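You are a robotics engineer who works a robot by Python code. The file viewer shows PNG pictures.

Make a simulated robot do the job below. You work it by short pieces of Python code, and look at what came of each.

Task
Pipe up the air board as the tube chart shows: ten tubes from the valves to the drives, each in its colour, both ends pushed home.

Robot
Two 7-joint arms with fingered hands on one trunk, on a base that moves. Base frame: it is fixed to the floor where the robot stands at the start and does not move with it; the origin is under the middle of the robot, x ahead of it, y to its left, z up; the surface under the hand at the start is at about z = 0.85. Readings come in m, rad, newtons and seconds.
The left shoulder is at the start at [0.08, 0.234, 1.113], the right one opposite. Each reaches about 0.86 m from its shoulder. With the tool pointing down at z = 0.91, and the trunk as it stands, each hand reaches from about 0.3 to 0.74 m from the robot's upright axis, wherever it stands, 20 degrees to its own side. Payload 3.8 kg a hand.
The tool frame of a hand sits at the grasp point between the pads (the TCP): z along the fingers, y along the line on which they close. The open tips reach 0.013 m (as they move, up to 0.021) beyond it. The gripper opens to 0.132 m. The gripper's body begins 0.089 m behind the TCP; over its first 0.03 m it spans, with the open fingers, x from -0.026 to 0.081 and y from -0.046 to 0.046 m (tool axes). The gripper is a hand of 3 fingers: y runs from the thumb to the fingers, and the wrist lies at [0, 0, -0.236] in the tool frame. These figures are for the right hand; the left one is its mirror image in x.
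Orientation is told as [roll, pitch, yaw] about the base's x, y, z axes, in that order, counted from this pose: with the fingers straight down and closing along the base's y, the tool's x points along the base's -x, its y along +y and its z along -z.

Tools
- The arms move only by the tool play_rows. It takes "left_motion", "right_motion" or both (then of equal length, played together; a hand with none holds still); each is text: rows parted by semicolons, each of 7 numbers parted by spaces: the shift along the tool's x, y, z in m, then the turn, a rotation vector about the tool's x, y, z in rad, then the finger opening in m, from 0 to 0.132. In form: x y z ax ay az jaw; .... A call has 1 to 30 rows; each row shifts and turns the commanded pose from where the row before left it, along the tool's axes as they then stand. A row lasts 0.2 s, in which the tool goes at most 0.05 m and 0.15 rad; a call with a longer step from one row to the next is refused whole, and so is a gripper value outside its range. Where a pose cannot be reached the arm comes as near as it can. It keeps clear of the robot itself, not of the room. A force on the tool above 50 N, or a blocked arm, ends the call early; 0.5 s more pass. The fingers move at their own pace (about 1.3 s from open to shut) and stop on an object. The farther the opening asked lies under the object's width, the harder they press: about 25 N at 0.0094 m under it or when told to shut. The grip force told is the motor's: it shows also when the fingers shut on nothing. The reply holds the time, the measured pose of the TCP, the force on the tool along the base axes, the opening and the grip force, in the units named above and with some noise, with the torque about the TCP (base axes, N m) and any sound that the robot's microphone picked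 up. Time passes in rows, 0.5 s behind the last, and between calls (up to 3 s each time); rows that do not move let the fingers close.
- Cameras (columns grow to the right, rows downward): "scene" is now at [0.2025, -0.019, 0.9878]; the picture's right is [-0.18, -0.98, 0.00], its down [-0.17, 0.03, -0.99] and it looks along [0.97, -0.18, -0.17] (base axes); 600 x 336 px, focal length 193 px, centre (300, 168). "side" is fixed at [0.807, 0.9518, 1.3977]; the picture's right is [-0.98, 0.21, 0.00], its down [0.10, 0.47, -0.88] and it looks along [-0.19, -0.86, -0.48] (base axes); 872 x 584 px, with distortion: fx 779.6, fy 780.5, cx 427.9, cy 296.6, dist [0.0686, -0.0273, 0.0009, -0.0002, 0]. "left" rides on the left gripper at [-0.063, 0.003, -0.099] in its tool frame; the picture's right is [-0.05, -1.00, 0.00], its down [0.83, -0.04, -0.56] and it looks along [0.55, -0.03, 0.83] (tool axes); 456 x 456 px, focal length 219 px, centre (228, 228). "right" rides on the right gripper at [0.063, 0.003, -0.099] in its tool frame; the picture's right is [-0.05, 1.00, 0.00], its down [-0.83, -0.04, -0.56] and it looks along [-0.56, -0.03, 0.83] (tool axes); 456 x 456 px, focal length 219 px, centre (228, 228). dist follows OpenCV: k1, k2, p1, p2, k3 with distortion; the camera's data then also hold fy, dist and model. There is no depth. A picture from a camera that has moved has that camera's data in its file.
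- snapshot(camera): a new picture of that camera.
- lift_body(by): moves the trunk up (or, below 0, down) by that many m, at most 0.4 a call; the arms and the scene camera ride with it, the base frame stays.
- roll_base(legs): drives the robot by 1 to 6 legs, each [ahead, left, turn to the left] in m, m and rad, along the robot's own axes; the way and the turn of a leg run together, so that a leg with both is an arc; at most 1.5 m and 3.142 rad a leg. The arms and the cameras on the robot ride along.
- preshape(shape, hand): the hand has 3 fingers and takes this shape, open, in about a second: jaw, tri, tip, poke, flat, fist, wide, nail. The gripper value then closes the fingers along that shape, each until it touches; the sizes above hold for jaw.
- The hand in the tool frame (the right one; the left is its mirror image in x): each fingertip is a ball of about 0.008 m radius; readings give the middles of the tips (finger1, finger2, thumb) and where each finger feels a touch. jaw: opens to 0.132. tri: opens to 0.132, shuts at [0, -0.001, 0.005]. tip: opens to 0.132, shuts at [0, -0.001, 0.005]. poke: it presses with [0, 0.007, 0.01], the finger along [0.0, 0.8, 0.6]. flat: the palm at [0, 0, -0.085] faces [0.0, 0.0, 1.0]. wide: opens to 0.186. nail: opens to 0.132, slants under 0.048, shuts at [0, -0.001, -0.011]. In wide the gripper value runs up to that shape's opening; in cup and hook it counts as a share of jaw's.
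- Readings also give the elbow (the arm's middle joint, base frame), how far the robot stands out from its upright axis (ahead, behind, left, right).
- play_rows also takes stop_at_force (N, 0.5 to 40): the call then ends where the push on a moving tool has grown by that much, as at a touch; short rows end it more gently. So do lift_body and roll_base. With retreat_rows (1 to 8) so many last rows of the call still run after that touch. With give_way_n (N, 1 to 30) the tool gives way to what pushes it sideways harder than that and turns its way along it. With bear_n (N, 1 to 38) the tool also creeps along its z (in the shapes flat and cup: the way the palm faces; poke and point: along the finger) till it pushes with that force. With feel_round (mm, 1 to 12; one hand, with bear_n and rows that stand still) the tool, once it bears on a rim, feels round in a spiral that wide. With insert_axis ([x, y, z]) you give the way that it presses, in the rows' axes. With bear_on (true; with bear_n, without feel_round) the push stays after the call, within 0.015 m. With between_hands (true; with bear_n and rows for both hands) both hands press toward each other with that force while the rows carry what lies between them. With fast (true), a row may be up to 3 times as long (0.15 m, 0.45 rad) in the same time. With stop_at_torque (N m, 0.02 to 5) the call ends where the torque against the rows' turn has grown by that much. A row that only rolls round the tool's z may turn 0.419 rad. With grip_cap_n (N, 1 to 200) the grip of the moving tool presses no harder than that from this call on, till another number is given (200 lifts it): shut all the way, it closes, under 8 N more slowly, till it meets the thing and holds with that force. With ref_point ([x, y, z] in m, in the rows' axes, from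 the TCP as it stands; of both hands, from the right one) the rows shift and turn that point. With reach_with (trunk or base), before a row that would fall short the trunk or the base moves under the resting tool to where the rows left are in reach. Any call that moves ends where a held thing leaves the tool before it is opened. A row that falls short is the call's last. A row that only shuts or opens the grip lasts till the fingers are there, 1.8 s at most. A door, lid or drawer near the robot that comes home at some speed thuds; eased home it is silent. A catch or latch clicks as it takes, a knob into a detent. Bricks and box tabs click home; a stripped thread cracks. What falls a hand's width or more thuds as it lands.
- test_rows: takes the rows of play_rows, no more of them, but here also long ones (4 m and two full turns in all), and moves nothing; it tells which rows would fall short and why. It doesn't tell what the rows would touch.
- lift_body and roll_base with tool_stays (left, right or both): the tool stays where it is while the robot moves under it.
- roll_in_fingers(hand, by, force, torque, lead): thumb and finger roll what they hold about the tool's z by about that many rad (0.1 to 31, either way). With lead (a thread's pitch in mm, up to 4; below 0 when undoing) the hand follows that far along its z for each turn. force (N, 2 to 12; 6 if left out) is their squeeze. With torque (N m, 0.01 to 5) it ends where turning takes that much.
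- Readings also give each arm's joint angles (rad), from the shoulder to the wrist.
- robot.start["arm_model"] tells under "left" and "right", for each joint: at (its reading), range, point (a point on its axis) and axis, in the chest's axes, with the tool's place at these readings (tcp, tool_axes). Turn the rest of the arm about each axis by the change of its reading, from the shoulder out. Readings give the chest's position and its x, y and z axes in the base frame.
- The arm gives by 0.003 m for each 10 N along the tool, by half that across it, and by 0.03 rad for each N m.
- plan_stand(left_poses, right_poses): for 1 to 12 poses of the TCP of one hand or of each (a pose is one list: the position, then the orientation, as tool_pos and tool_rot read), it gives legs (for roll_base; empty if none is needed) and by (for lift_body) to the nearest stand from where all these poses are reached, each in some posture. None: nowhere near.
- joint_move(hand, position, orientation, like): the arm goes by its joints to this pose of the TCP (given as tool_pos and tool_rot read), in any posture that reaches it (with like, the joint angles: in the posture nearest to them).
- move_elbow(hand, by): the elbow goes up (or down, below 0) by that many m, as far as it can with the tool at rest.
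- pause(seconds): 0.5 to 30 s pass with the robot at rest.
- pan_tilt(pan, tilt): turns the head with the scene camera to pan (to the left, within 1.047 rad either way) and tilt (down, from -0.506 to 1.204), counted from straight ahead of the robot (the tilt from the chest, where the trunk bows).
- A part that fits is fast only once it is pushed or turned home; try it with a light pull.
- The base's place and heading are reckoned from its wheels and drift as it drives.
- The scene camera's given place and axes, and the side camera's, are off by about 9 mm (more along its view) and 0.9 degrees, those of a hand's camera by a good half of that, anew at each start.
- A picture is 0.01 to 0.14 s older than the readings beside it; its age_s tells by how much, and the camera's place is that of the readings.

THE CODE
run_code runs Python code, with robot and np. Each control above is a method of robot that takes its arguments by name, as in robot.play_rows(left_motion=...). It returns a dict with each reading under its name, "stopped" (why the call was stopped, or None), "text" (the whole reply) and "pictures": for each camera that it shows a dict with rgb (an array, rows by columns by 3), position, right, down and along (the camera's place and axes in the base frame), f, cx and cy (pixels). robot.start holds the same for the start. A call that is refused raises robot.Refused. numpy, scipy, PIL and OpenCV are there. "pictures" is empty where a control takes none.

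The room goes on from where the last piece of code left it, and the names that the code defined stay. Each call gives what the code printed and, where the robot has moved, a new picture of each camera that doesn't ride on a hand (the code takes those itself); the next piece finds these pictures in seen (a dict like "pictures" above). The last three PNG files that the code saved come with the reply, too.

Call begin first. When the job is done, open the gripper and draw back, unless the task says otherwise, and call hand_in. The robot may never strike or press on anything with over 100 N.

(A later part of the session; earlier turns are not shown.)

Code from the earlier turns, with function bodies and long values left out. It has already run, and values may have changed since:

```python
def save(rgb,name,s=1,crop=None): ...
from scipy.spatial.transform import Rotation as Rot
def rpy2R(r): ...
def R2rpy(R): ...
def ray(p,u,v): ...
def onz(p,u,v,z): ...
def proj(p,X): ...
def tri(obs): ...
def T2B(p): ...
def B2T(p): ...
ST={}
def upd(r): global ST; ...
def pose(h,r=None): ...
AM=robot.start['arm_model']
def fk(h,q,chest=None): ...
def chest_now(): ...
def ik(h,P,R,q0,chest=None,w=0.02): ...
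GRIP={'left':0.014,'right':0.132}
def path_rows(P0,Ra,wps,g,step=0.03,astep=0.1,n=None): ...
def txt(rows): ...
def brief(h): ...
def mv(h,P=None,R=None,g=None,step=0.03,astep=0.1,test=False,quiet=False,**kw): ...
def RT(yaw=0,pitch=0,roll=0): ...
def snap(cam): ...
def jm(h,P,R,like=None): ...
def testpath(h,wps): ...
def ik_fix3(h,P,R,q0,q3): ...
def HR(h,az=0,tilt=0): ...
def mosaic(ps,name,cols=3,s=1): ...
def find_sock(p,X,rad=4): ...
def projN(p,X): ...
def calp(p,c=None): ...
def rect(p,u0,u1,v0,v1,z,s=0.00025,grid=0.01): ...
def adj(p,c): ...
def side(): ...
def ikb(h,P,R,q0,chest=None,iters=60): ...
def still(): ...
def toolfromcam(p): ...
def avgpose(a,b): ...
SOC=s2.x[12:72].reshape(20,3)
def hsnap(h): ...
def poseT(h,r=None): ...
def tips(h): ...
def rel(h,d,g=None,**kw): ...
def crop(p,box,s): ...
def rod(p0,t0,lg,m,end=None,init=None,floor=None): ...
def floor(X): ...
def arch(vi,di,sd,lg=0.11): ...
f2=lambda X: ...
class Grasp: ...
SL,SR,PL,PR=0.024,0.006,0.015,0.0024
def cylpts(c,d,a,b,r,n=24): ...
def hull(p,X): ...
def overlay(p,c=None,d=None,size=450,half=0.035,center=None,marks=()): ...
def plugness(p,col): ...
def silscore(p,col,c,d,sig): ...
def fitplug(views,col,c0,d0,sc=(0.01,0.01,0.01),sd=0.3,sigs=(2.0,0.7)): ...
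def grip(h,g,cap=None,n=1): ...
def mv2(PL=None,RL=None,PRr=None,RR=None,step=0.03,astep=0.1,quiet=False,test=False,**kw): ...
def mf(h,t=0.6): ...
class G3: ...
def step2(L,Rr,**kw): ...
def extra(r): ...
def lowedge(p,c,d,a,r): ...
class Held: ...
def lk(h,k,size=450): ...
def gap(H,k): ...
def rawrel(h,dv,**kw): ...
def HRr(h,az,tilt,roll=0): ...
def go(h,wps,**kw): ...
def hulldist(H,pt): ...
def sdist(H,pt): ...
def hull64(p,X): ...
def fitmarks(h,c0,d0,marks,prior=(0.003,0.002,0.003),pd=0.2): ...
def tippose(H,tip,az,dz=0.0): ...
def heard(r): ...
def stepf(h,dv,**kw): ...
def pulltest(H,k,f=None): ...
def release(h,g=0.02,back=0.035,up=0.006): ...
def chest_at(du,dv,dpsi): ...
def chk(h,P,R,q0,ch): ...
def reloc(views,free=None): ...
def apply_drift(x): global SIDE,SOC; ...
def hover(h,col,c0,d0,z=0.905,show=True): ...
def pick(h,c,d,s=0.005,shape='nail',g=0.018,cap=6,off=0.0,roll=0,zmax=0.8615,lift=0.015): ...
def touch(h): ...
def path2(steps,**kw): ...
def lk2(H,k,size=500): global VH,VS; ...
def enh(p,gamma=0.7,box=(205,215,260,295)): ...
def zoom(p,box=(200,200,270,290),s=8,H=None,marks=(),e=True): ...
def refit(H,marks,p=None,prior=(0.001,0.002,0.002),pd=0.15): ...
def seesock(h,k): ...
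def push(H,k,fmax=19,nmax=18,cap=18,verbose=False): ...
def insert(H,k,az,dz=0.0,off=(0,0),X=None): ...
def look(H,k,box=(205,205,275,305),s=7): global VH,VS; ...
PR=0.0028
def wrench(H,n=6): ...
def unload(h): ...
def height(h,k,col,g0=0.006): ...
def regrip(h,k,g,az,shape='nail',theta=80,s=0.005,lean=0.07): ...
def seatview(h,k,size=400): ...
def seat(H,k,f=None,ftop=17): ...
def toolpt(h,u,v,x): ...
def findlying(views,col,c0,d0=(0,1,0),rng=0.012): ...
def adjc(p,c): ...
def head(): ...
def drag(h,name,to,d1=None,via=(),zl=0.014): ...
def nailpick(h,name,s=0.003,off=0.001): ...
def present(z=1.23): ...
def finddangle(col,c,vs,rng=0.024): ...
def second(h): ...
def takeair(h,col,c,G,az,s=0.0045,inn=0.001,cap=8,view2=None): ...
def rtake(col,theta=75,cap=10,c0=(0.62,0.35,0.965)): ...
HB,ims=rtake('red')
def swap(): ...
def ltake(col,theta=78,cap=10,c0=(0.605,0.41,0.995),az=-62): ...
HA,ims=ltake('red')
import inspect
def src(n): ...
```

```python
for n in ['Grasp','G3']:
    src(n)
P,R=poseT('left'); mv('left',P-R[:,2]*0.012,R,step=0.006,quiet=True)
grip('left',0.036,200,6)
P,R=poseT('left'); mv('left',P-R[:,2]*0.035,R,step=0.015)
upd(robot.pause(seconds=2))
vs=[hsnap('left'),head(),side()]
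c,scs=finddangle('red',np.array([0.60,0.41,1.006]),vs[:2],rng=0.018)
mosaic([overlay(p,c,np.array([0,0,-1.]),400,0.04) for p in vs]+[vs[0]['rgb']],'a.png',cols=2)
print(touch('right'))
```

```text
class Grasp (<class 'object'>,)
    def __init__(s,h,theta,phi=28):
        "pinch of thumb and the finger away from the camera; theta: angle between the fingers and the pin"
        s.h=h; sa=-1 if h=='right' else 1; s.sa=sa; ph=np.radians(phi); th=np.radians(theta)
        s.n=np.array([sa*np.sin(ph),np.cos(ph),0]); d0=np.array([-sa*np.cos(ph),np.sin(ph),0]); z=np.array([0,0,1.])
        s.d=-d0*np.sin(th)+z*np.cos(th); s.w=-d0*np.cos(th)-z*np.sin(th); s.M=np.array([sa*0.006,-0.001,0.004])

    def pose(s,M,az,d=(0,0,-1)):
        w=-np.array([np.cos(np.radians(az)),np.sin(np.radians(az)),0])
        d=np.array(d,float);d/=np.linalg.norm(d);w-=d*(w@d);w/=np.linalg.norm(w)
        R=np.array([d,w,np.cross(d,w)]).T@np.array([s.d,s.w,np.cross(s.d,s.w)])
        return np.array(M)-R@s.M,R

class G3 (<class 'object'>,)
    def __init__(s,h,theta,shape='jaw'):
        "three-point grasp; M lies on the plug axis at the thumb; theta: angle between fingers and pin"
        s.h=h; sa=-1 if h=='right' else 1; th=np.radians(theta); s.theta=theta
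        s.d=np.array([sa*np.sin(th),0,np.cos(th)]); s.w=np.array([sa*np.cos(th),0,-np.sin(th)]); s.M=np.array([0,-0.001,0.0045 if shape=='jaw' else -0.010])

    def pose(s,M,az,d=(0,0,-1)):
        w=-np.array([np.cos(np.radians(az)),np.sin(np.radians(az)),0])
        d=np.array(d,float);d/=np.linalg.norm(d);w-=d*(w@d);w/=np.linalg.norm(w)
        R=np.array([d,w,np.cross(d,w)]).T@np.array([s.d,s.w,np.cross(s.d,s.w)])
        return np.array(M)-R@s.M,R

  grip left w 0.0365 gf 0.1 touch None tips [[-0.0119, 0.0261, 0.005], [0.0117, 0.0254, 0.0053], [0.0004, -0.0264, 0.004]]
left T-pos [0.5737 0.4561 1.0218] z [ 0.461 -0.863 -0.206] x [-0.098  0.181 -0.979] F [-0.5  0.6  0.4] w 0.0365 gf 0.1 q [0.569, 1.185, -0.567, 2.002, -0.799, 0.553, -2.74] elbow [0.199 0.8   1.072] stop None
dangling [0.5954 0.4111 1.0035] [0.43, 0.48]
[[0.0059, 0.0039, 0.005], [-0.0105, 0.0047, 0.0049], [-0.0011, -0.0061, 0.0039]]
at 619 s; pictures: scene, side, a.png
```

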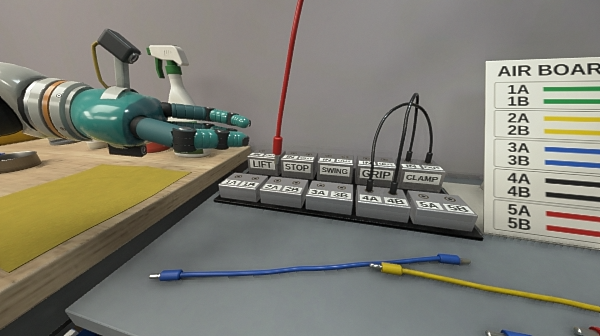

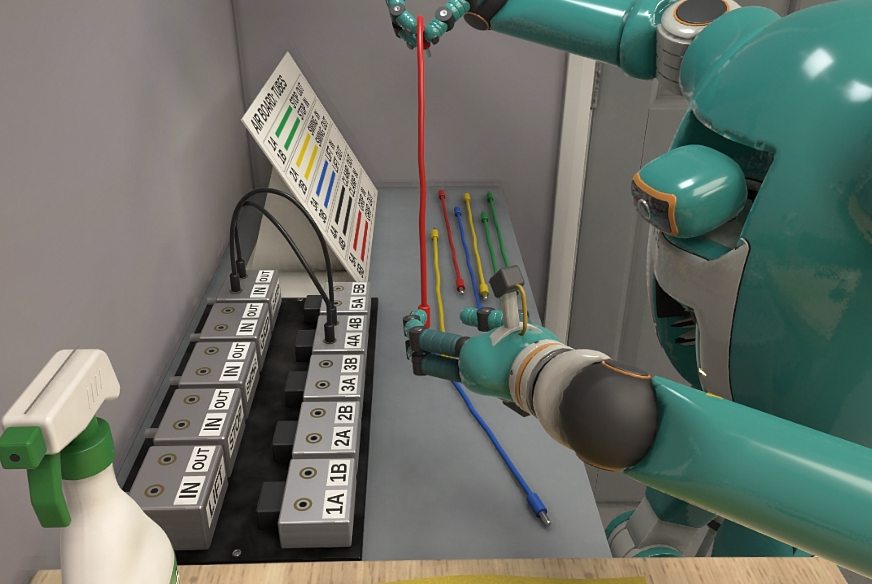

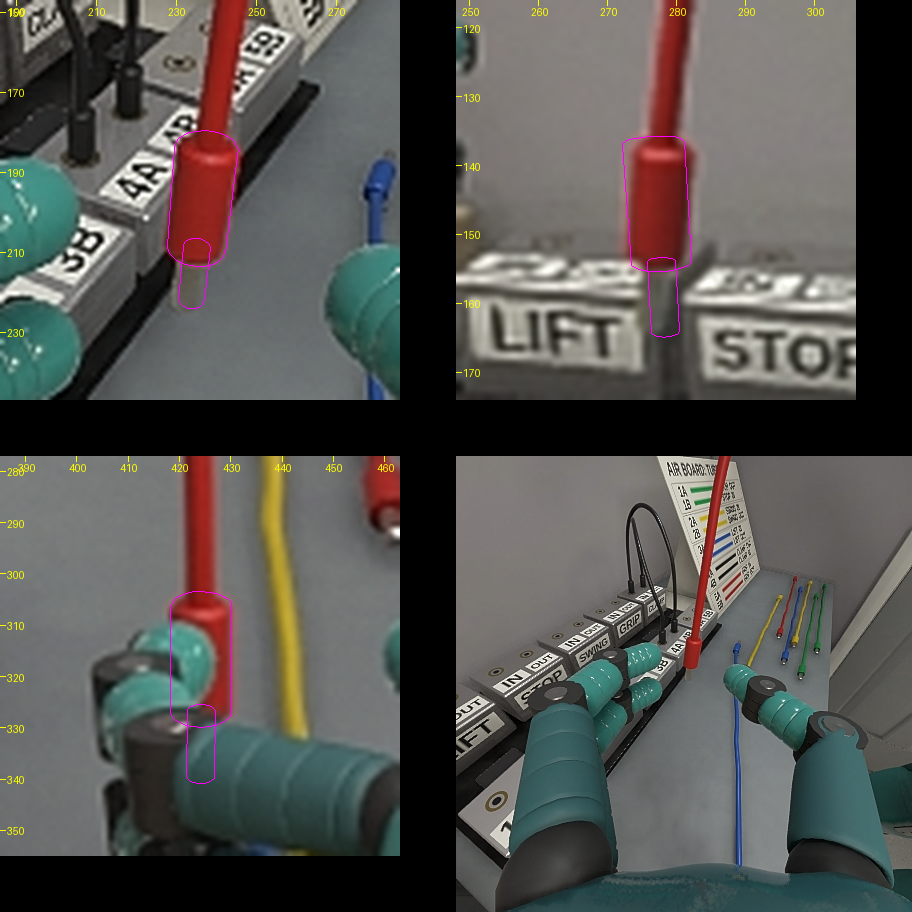

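```python
dn=np.array([0,0,-1.])
lv=[vs[0]]
P0,R0=poseT('left')
for dz in(0.035,-0.035):
    mv('left',P0+[0,0,dz],R0,step=0.02,quiet=True); upd(robot.pause(seconds=0.6)); lv.append(hsnap('left'))
mv('left',P0,R0,step=0.02,quiet=True)
c1,d1,s1=fitplug(lv,'red',c,dn,sc=(0.01,0.01,0.01),sd=0,sigs=(1.5,0.7)); print(c1,s1)
c2,d2,s2=fitplug(lv,'red',c1,dn,sc=(0.01,0.01,0.01),sd=0.2,sigs=(1.0,0.7)); print(c2,d2,s2)
mosaic([overlay(p,c2,d2,330,0.03) for p in lv+[vs[1],vs[2]]],'a.png',cols=3)
```

```text
[0.5977 0.4066 0.9994] [0.39, 0.16, -0.0]
[0.5975 0.4066 0.9998] [-0.0137  0.1451 -0.9893] [0.44, 0.17, -0.0]
at 628 s; pictures: scene, side, a.png
```

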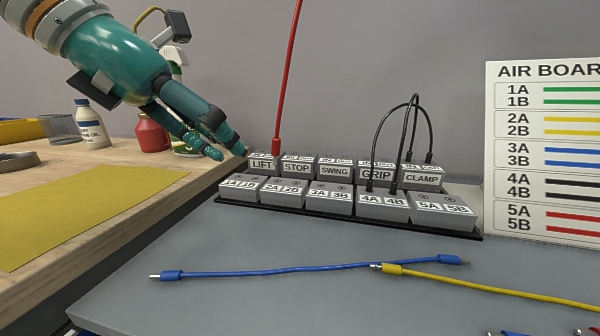

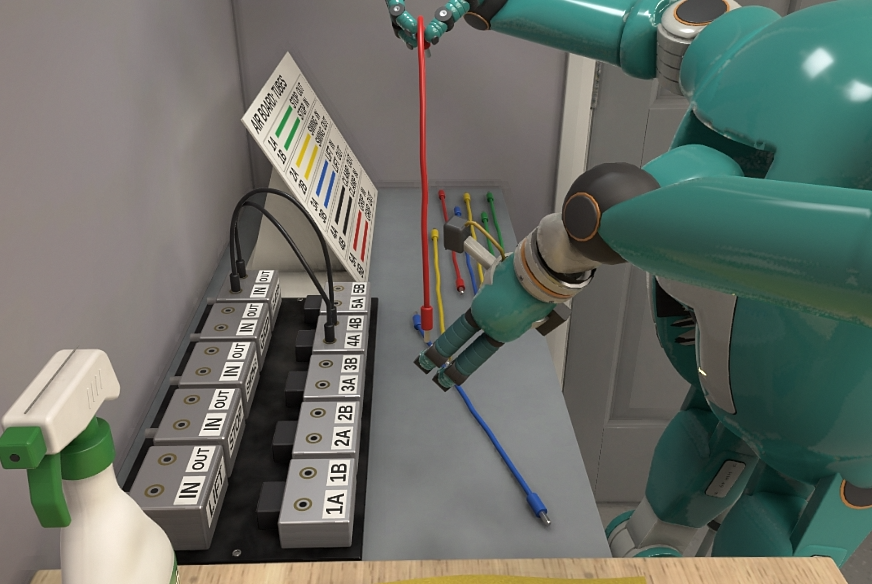

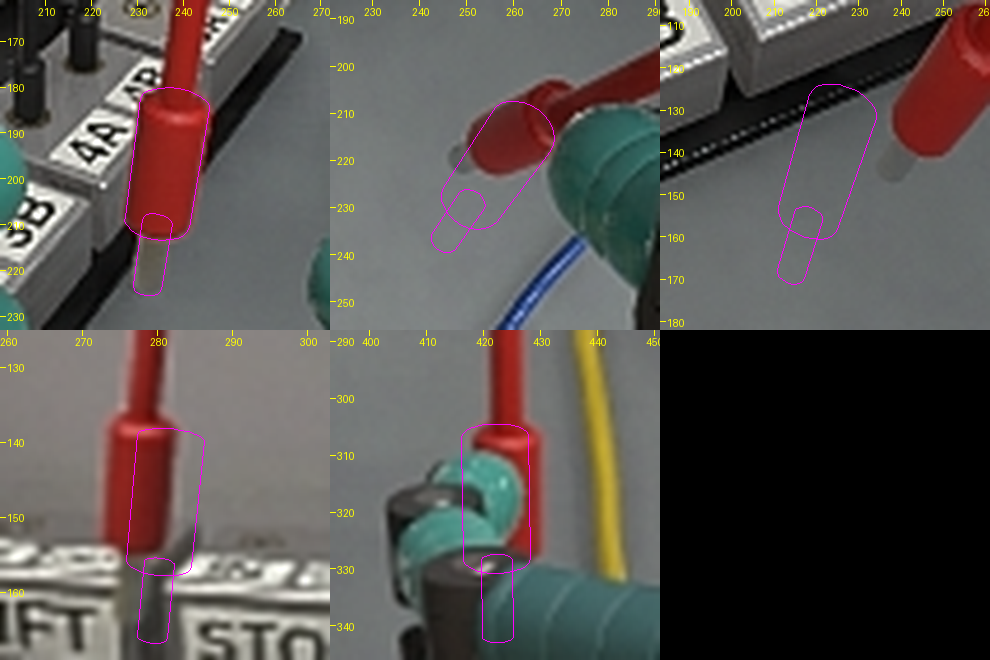

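```python
print(brief('left')); print(extra(ST)); print(AM['left']['range']); print(touch('right'))
for p in lv: print(p['tool'][0],p['tool'][1][:,2])
G=G3('left',78); P,R=G.pose(c,-62)
print(testpath('left',[(P-R[:,2]*0.05,R)]))
```

```text
left T-pos [0.5699 0.4717 1.0049] z [ 0.459 -0.863 -0.21 ] x [-0.098  0.186 -0.978] F [-0.2 -0.   0. ] w 0.0365 gf 0.1 q [1.428, 1.408, -1.311, 2.229, -1.689, 0.702, -1.018] elbow [0.262 0.797 1.238] stop None
[]
[[-1.15192, 2.96706], [-0.40143, 2.56563], [-2.56563, 2.56563], [0.03491, 2.51327], [-2.86234, 2.86234], [-2.00713, 2.00713], [-3.00197, 3.00197]]
[[0.005, 0.0045, 0.0045], [-0.0106, 0.0052, 0.0051], [-0.0006, -0.006, 0.0035]]
[0.5742 0.4565 1.0219] [ 0.46   -0.8636 -0.2065]
[0.5974 0.4493 1.0497] [ 0.5288 -0.6861 -0.4996]
[0.54   0.457  1.0141] [ 0.5243 -0.6829 -0.5087]
every row is in reach
left fingertips at the last pose, as now bent (base frame): [[0.689, 0.341, 1.004], [0.673, 0.352, 0.989], [0.645, 0.309, 1.007]]
at 631 s; pictures: scene, side
```

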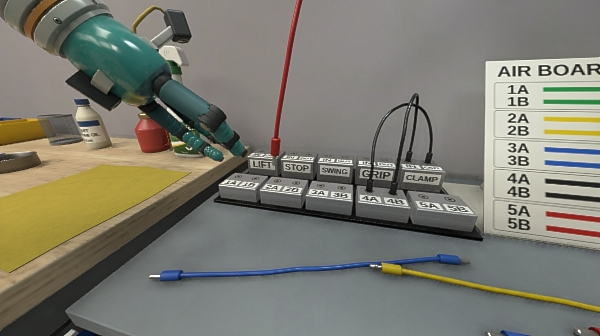

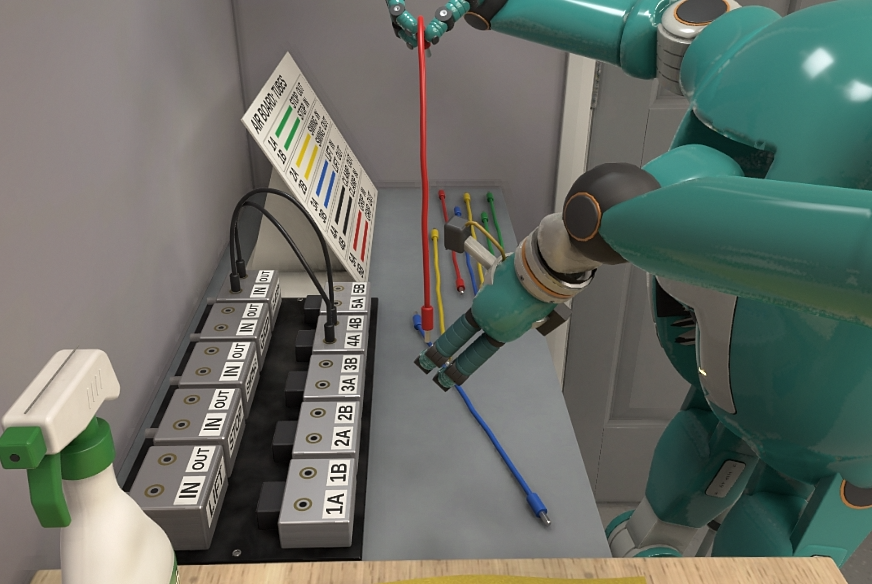

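```python
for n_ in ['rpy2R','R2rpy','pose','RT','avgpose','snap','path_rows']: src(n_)
print(R0)
# all globals that the helper functions read
import builtins,types
def gl(code):
    s=set(code.co_names)
    for k in code.co_consts:
        if isinstance(k,types.CodeType): s|=gl(k)
    return s
import dis
def gl2(code):
    s={i.argval for i in dis.get_instructions(code) if i.opname in('LOAD_GLOBAL','STORE_GLOBAL')}
    for k in code.co_consts:
        if isinstance(k,types.CodeType): s|=gl2(k)
    return s
used={}
for n_,v_ in list(globals().items()):
    fs=[v_] if inspect.isfunction(v_) else ([m for m in v_.__dict__.values() if inspect.isfunction(m)] if inspect.isclass(v_) else [])
    for f_ in fs:
        if f_.__code__.co_filename.startswith('code'):
            for g_ in gl2(f_.__code__):
                if g_ in globals() and not callable(globals()[g_]) and not inspect.ismodule(globals()[g_]): used.setdefault(g_,[]).append(n_)
print(used)
```

```text
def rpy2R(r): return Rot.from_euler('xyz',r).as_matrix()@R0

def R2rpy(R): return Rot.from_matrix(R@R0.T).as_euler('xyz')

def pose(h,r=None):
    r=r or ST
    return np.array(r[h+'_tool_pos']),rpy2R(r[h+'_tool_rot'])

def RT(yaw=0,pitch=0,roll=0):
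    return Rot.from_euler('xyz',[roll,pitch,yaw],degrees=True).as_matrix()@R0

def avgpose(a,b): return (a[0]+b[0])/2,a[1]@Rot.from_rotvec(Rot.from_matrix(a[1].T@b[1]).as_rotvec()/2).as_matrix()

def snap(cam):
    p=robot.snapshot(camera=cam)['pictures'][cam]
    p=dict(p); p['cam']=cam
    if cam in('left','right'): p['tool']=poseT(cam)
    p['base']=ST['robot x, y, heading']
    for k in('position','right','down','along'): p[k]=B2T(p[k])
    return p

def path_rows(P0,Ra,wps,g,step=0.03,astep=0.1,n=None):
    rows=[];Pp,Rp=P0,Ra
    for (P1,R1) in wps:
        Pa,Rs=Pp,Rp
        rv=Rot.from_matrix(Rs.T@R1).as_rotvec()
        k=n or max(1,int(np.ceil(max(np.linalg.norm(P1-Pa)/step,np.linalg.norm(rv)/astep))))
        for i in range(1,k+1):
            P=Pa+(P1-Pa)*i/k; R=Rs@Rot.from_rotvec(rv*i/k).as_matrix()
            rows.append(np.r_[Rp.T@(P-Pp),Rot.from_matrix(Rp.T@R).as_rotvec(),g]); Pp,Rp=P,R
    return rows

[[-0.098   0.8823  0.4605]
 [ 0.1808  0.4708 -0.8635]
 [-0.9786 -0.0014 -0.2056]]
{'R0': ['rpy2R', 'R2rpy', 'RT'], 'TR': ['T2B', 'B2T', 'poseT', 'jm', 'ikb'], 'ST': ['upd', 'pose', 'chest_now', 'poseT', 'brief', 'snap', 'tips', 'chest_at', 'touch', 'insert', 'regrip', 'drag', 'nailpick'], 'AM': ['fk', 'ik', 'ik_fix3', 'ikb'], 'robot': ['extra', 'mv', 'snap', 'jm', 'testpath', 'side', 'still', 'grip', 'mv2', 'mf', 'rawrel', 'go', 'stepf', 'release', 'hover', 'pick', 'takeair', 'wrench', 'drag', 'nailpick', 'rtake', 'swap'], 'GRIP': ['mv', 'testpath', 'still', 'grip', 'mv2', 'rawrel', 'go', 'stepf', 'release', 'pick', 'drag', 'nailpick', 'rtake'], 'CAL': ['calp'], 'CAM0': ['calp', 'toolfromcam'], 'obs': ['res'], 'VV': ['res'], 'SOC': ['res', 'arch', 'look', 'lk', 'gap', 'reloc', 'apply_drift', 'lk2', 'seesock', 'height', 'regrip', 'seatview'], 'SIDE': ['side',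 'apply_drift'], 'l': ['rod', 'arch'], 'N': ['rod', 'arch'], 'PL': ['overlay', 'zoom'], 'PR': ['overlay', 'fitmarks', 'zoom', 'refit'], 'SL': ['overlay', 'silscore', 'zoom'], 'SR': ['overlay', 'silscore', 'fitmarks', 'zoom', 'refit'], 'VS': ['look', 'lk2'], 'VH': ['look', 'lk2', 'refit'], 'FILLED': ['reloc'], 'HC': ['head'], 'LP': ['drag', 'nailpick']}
at 631 s; pictures: none, as the robot has not moved
```

```python
R0=np.diag([-1.,1,-1]); _RREF=R0.copy()
def rpy2R(r): return Rot.from_euler('xyz',r).as_matrix()@_RREF
def R2rpy(R): return Rot.from_matrix(R@_RREF.T).as_euler('xyz')
def RT(yaw=0,pitch=0,roll=0): return Rot.from_euler('xyz',[roll,pitch,yaw],degrees=True).as_matrix()@_RREF
print(PL,PR,SL,SR)
print(brief('left')); print(brief('right'))
G=G3('left',78); P,R=G.pose(c,-62)
Pn,Rn=poseT('left')
print(c,P,testpath('left',[(Pn+[-0.01,0.015,0.015],Rn),(P-R[:,2]*0.06,R)]))
```

```text
0.015 0.0028 0.024 0.006
left T-pos [0.5699 0.4717 1.0049] z [ 0.462 -0.451 -0.764] x [-0.729  0.298 -0.616] F [-0.2 -0.   0. ] w 0.0365 gf 0.1 q [1.428, 1.408, -1.311, 2.229, -1.689, 0.702, -1.018] elbow [0.262 0.797 1.238] stop None
right T-pos [0.5984 0.2352 1.2501] z [ 0.175  0.683 -0.709] x [0.172 0.688 0.705] F [1.2 0.6 0. ] w 0.0041 gf 10.1 q [1.408, 1.183, -0.419, 1.967, -1.262, 1.436, -1.48] elbow [ 0.5  -0.15  1.23] stop None
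[0.5954 0.4111 1.0035] [0.5942 0.4154 1.0044] every row is in reach
left fingertips at the last pose, as now bent (base frame): [[0.677, 0.341, 1.027], [0.675, 0.346, 1.003], [0.625, 0.33, 1.015]]
at 634 s; pictures: scene, side
```

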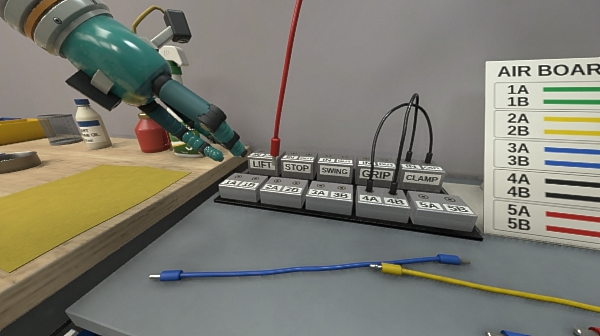

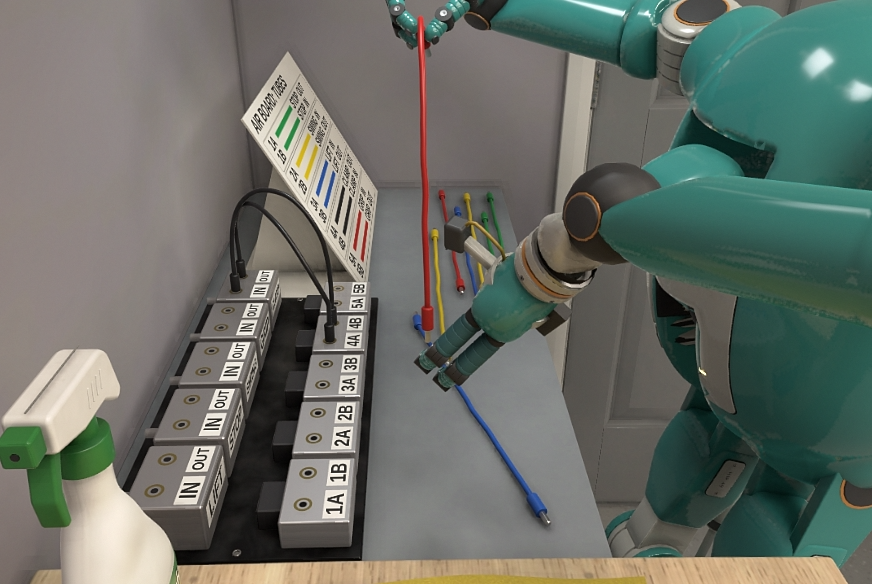

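```python
lv=[hsnap('left')]
r=go('left',[(Pn+[-0.01,0.015,0.015],Rn),(P-R[:,2]*0.06+[0,0,0.03],R)],step=0.02); upd(robot.pause(seconds=0.6)); lv.append(hsnap('left'))
r=go('left',[(P-R[:,2]*0.05+[0,0,-0.02],R)],step=0.02); upd(robot.pause(seconds=0.6)); lv.append(hsnap('left'))
c1,d1,s1=fitplug(lv,'red',c,dn,sc=(0.01,0.01,0.01),sd=0,sigs=(2,1.2,0.7)); print(c1,s1)
c2,d2,s2=fitplug(lv,'red',c1,dn,sc=(0.01,0.01,0.01),sd=0.2,sigs=(1.0,0.7)); print(c2,d2,s2)
mosaic([overlay(p,c2,d2,330,0.03) for p in lv+[head(),side()]],'a.png',cols=3)
```

```text
left T-pos [0.5666 0.467  1.0463] z [ 0.46  -0.863 -0.207] x [-0.096  0.184 -0.978] F [-0.   0.1 -0.6] w 0.0365 gf 0.1 q [0.6, 1.285, -0.581, 2.035, -0.667, 0.538, -2.793] elbow [0.194 0.813 1.104] stop None
left T-pos [0.5712 0.4581 0.9951] z [ 0.46  -0.864 -0.205] x [-0.097  0.181 -0.979] F [ 0.4  0.4 -0.5] w 0.0365 gf 0.1 q [0.496, 1.119, -0.531, 1.969, -0.85, 0.592, -2.777] elbow [0.193 0.795 1.048] stop None
[0.5915 0.4139 1.003 ] [0.55, 0.45, 0.47]
[0.5916 0.4137 1.0029] [ 0.007   0.047  -0.9989] [0.57, 0.45, 0.48]
at 644 s; pictures: scene, side, a.png
```

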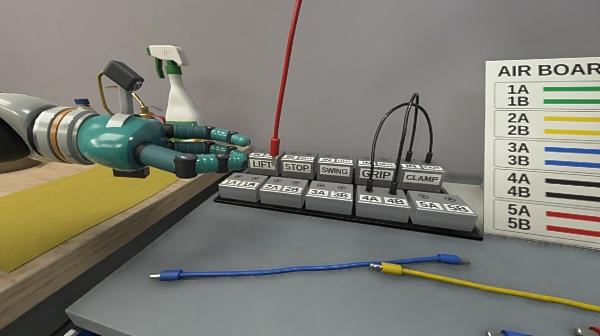

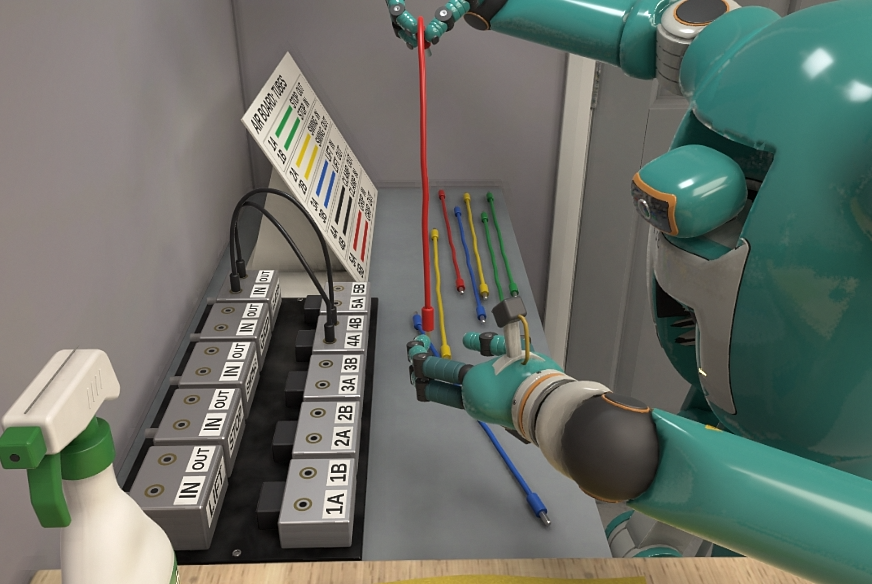

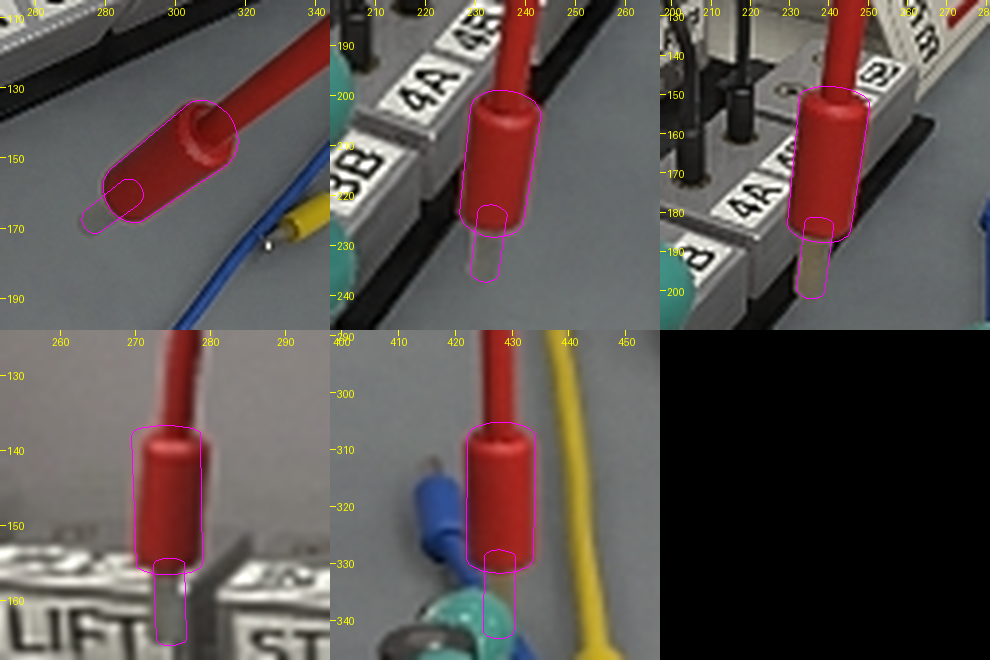

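```python
c=c1
def tgt(G,c,az,s=0.0045,inn=0.002):
    P,R=G.pose(c+[0,0,s],az); return P+R[:,2]*inn,R
P,R=tgt(G,c,-62)
go('left',[(P-R[:,2]*0.025,R)],step=0.015); mv('left',P,R,g=0.03,step=0.008,quiet=True); upd(robot.pause(seconds=0.6))
vs=[hsnap('left'),head()]
c3,d3,s3=fitplug(vs[:1],'red',c,dn,sc=(0.003,0.003,0),sd=0,sigs=(1.2,0.7)); print(c3,s3)
Pn,Rn=poseT('left'); print('in tool',Rn.T@(c3-Pn),Rn.T@(c-Pn),P-Pn)
mosaic([overlay(p,c3,dn,450,0.04) for p in vs],'a.png')
```

```text
left T-pos [0.5785 0.4384 1.0133] z [ 0.459 -0.864 -0.208] x [-0.099  0.183 -0.978] F [ 0.1  0.  -0.5] w 0.0365 gf 0.0 q [0.586, 1.127, -0.593, 2.002, -0.902, 0.531, -2.67] elbow [0.211 0.794 1.057] stop None
[0.5912 0.4149 1.003 ] [0.52]
in tool [ 0.0052 -0.001   0.0012] [ 0.005  -0.0012  0.0022] [-0.0008  0.001  -0.0004]
at 647 s; pictures: scene, side, a.png
```

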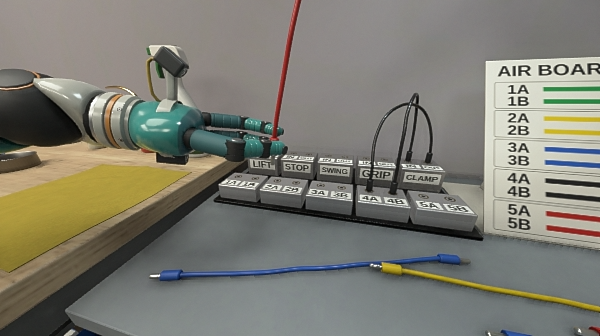

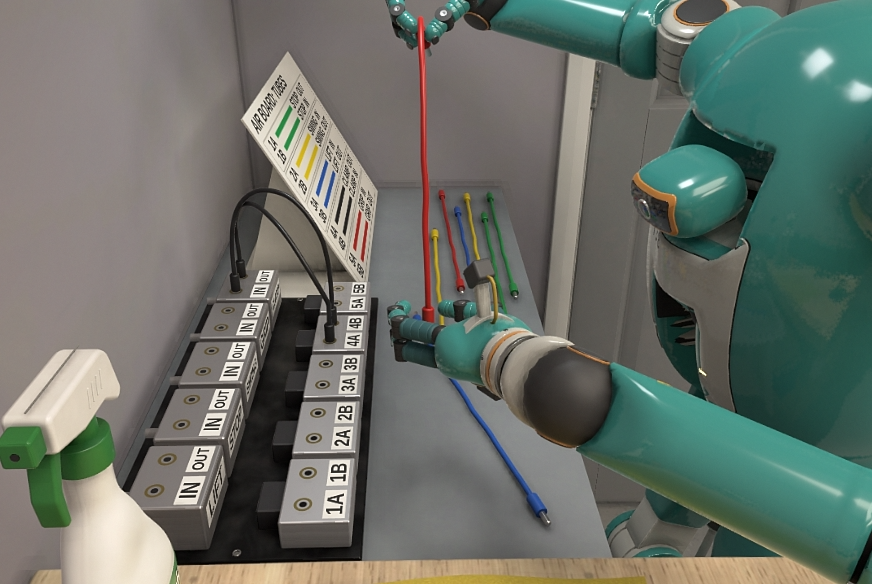

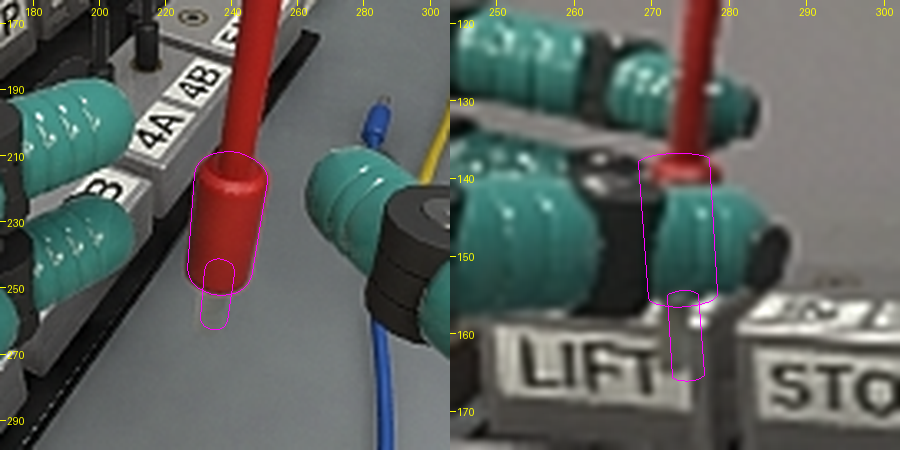

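```python
rawrel('left',-Rn[:,2]*0.001)
grip('left',0.016,None,2); grip('left',0.0,5,3); grip('left',0,10,3)
HA=Held('left',G.M+G.d*0.0045-np.array([0,0,0.001])+[0,0.001,0],G.d); cc,dd=HA.world()
vs=[hsnap('left'),head()]
mosaic([overlay(p,cc,dd,450,0.04) for p in vs],'a.png'); print(brief('left'))
```

```text
grip left w 0.0147 gf 0.0 touch None tips [[-0.0121, 0.0163, 0.0042], [0.012, 0.016, 0.0061], [0.0002, -0.0165, 0.0034]]
  grip left w 0.0068 gf 5.1 touch [[-0.0068, 0.0043, 0.0047], [0.0117, 0.0061, 0.0044], [-0.0001, -0.007, 0.006]] tips [[-0.0121, 0.0079, 0.0059], [0.0122, 0.0112, 0.0047], [0.0002, -0.0144, 0.0039]]
  grip left w 0.0065 gf 9.6 touch [[-0.0061, 0.0029, 0.0044], [0.0109, 0.0065, 0.0041], [-0.0006, -0.0069, 0.0051]] tips [[-0.0119, 0.0082, 0.0046], [0.0122, 0.0112, 0.0047], [-0.0002, -0.0128, 0.0045]]
left T-pos [0.5918 0.4161 1.0082] z [ 0.453 -0.867 -0.208] x [-0.096  0.184 -0.978] F [0.8 0.5 0.5] w 0.0065 gf 9.6 q [0.656, 1.077, -0.665, 1.977, -0.962, 0.499, -2.627] elbow [0.234 0.782 1.053] stop None
at 651 s; pictures: scene, side, a.png
```

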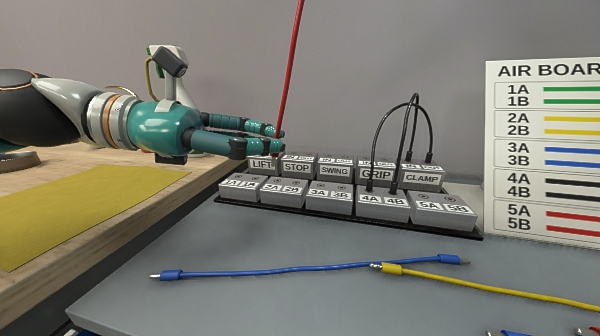

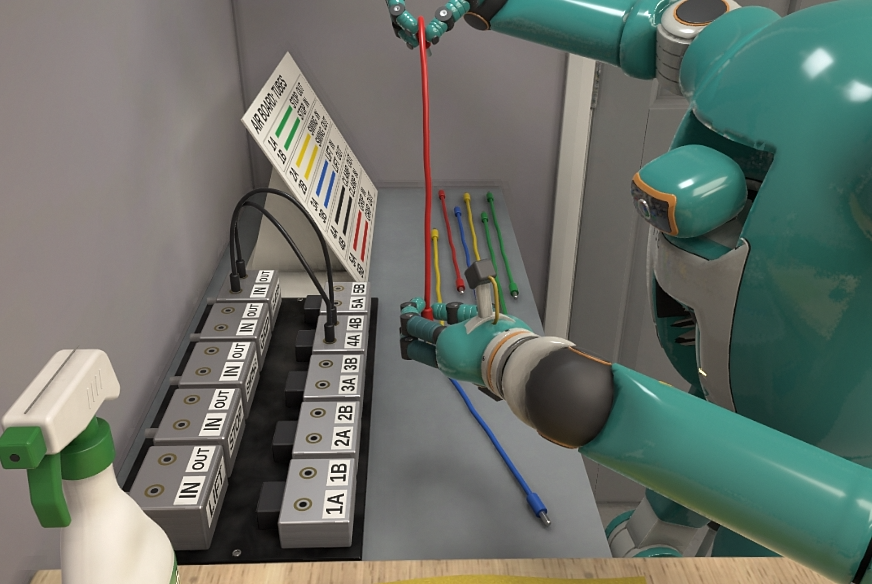

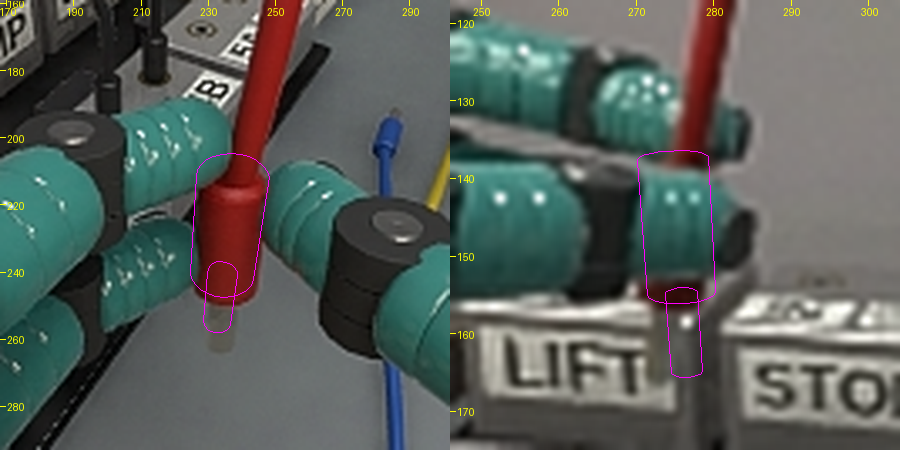

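```python
cf,df,sf=fitplug(vs[:1],'red',cc+[0,0,-0.002],dd,sc=(0.002,0.002,0.003),sd=0.12,sigs=(1.2,0.7)); print(cf,df,sf)
HA.setworld(cf,df); print(HA.M,HA.d)
r=path2([(([0.59,0.48,1.07],HR('left',-66,65)),([0.605,0.26,1.18],HR('right',70,52))),
         (([0.59,0.53,1.15],HR('left',-72,55)),([0.61,0.29,1.09],HR('right',60,58))),
         (([0.62,0.53,1.20],HR('left',-70,45)),([0.66,0.37,1.02],HR('right',25,45)))],step=0.02,astep=0.08)
mosaic([crop(hsnap('left'),(170,170,300,300),3.5),crop(hsnap('right'),(170,170,300,300),3.5)],'a.png')
```

```text
[0.5929 0.4123 0.9985] [-0.0053 -0.0815 -0.9967] [0.51]
[ 0.0087 -0.0008  0.0059] [ 0.9604 -0.0427  0.2755]
left T-pos [0.6195 0.5283 1.1991] z [ 0.245 -0.663 -0.707] x [-0.241  0.665 -0.707] F [ 1.5 -0.1  0.3] w 0.0066 gf 10.2 q [1.44, 1.237, -0.731, 1.534, -0.976, 1.419, -2.255] elbow [0.308 0.778 1.235] stop None
right T-pos [0.6606 0.367  1.022 ] z [ 0.641  0.294 -0.709] x [0.641 0.303 0.705] F [ 0.1  0.6 -0.3] w 0.0039 gf 10.1 q [1.283, 0.555, -0.929, 2.023, -2.534, 1.674, -0.38] elbow [0.546 0.016 1.099] stop None
[[-0.0062, 0.0054, 0.0046], [0.0103, 0.0058, 0.0035], [0.0, -0.0066, 0.0054]] [[0.0048, 0.0048, 0.0059], [-0.011, 0.0055, 0.0044], [-0.0005, -0.006, 0.0038]]
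at 656 s; pictures: scene, side, a.png
```

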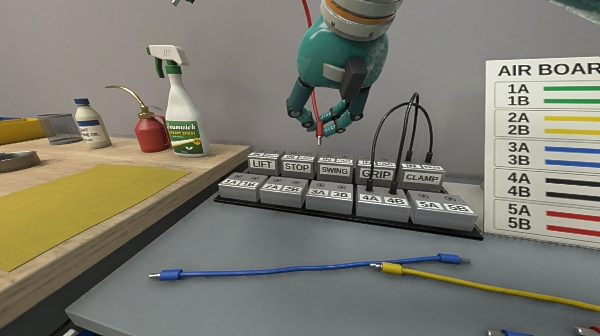

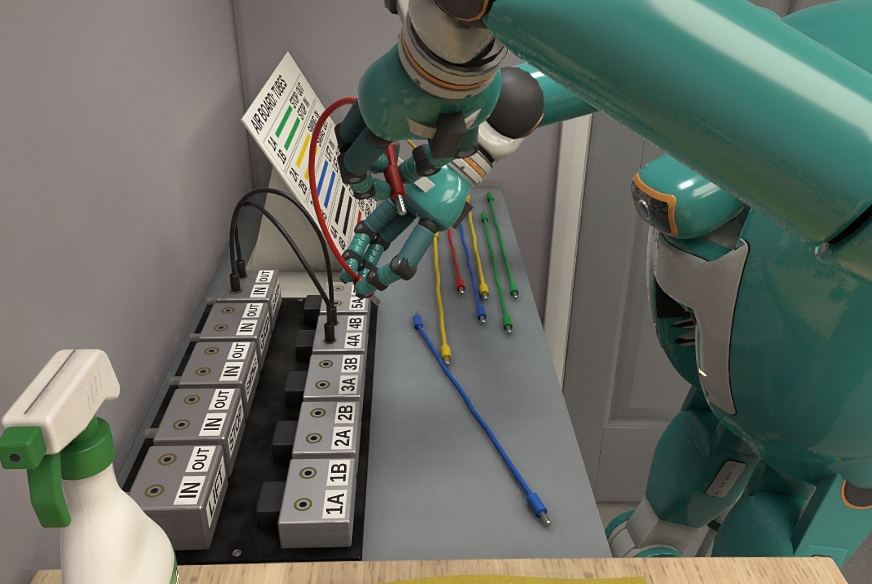

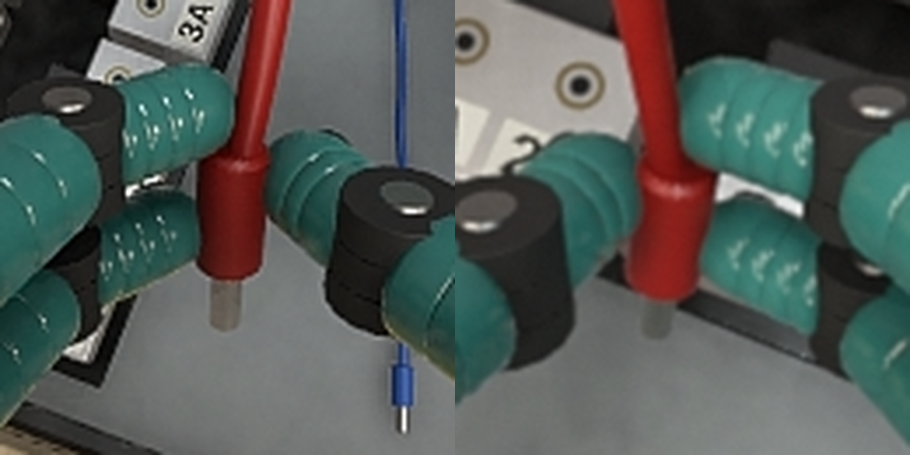

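```python
k=17
r=path2([(([0.70,0.56,1.19],HR('left',-65,40)),([0.76,0.40,1.02],HR('right',-15,48))),
         (([0.76,0.51,1.19],HR('left',-60,38)),([0.81,0.31,0.99],HR('right',-48,60))),
         (([0.79,0.42,1.17],HR('left',-60,38)),tippose(HB,SOC[k]+[0,0,0.02],-50))],step=0.02,astep=0.08)
upd(robot.pause(seconds=0.5)); look(HB,k); print(HB.M,HB.d)
```

```text
left T-pos [0.7896 0.4205 1.1708] z [ 0.309 -0.533 -0.788] x [-0.396  0.681 -0.616] F [ 0.6  0.  -0.2] w 0.0065 gf 10.5 q [1.766, 0.628, -0.967, 0.794, -1.285, 1.396, -2.236] elbow [0.444 0.613 1.258] stop None
right T-pos [0.8408 0.2408 0.9634] z [ 0.621 -0.739 -0.262] x [ 0.167 -0.202  0.965] F [ 0.8 -0.5  0.4] w 0.0039 gf 9.8 q [1.58, -0.012, -1.733, 0.417, -2.519, 1.67, 0.4] elbow [0.499 0.208 1.117] stop None
[[-0.0065, 0.0051, 0.0054], [0.0113, 0.0061, 0.005], [-0.0005, -0.0058, 0.0042]] [[0.0055, 0.0051, 0.0046], [-0.0101, 0.0055, 0.0056], [-0.0009, -0.0059, 0.0035]]
[[0.0045, 0.0054, 0.0053], [-0.01, 0.0043, 0.0063], [-0.0013, -0.0061, 0.0041]]
[-0.0043  0.      0.0047] [-0.9659  0.      0.2588]
at 663 s; pictures: scene, side, a.png
```

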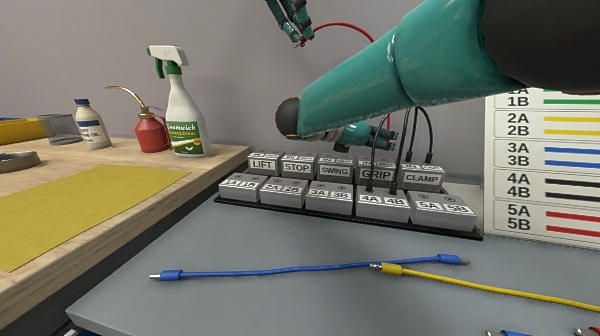

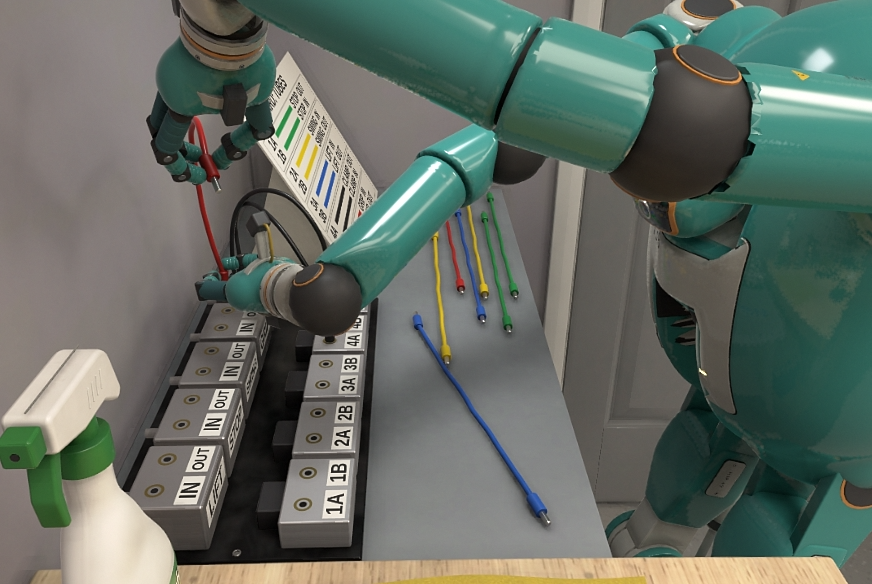

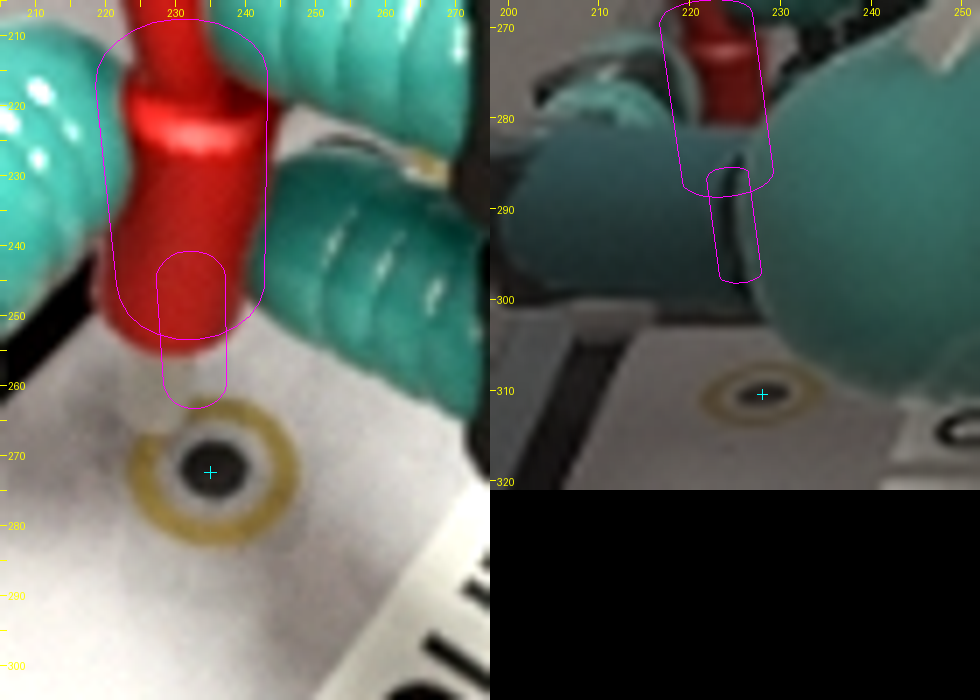

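```python
def M7(*a,box=(205,205),s=7): return [(k_,box[0]+x/s,box[1]+y/s) for k_,x,y in a]
refit(HB,M7(('s',93,290),('s',170,356),('s',245,290),('s',281,112),('s',123,97),('p',122,392),('p',150,434),('p',193,372)),prior=(0.002,0.002,0.002))
P,R=tippose(HB,SOC[k]+[0,0,0.012],-50); go('right',[(P,R)],step=0.008,astep=0.05); upd(robot.pause(seconds=0.5)); look(HB,k)
```

```text
held c [-0.006  -0.      0.0055] d [-0.9738 -0.1442  0.1761] res [ 0.9 -0.  -0.2  0.6 -1.   0.8  0.4 -0.5 -1.1 -1.6 -0.1 -0.2  0.7]
right T-pos [0.8393 0.2394 0.9578] z [ 0.633 -0.75  -0.193] x [ 0.21  -0.073  0.975] F [0.  0.  0.3] w 0.0039 gf 9.9 q [1.553, -0.098, -1.878, 0.269, -2.461, 1.62, 0.284] elbow [0.479 0.226 1.099] stop None
[[0.0044, 0.0048, 0.0045], [-0.0109, 0.0056, 0.0058], [-0.0014, -0.0062, 0.0034]]
at 665 s; pictures: scene, side, a.png
```

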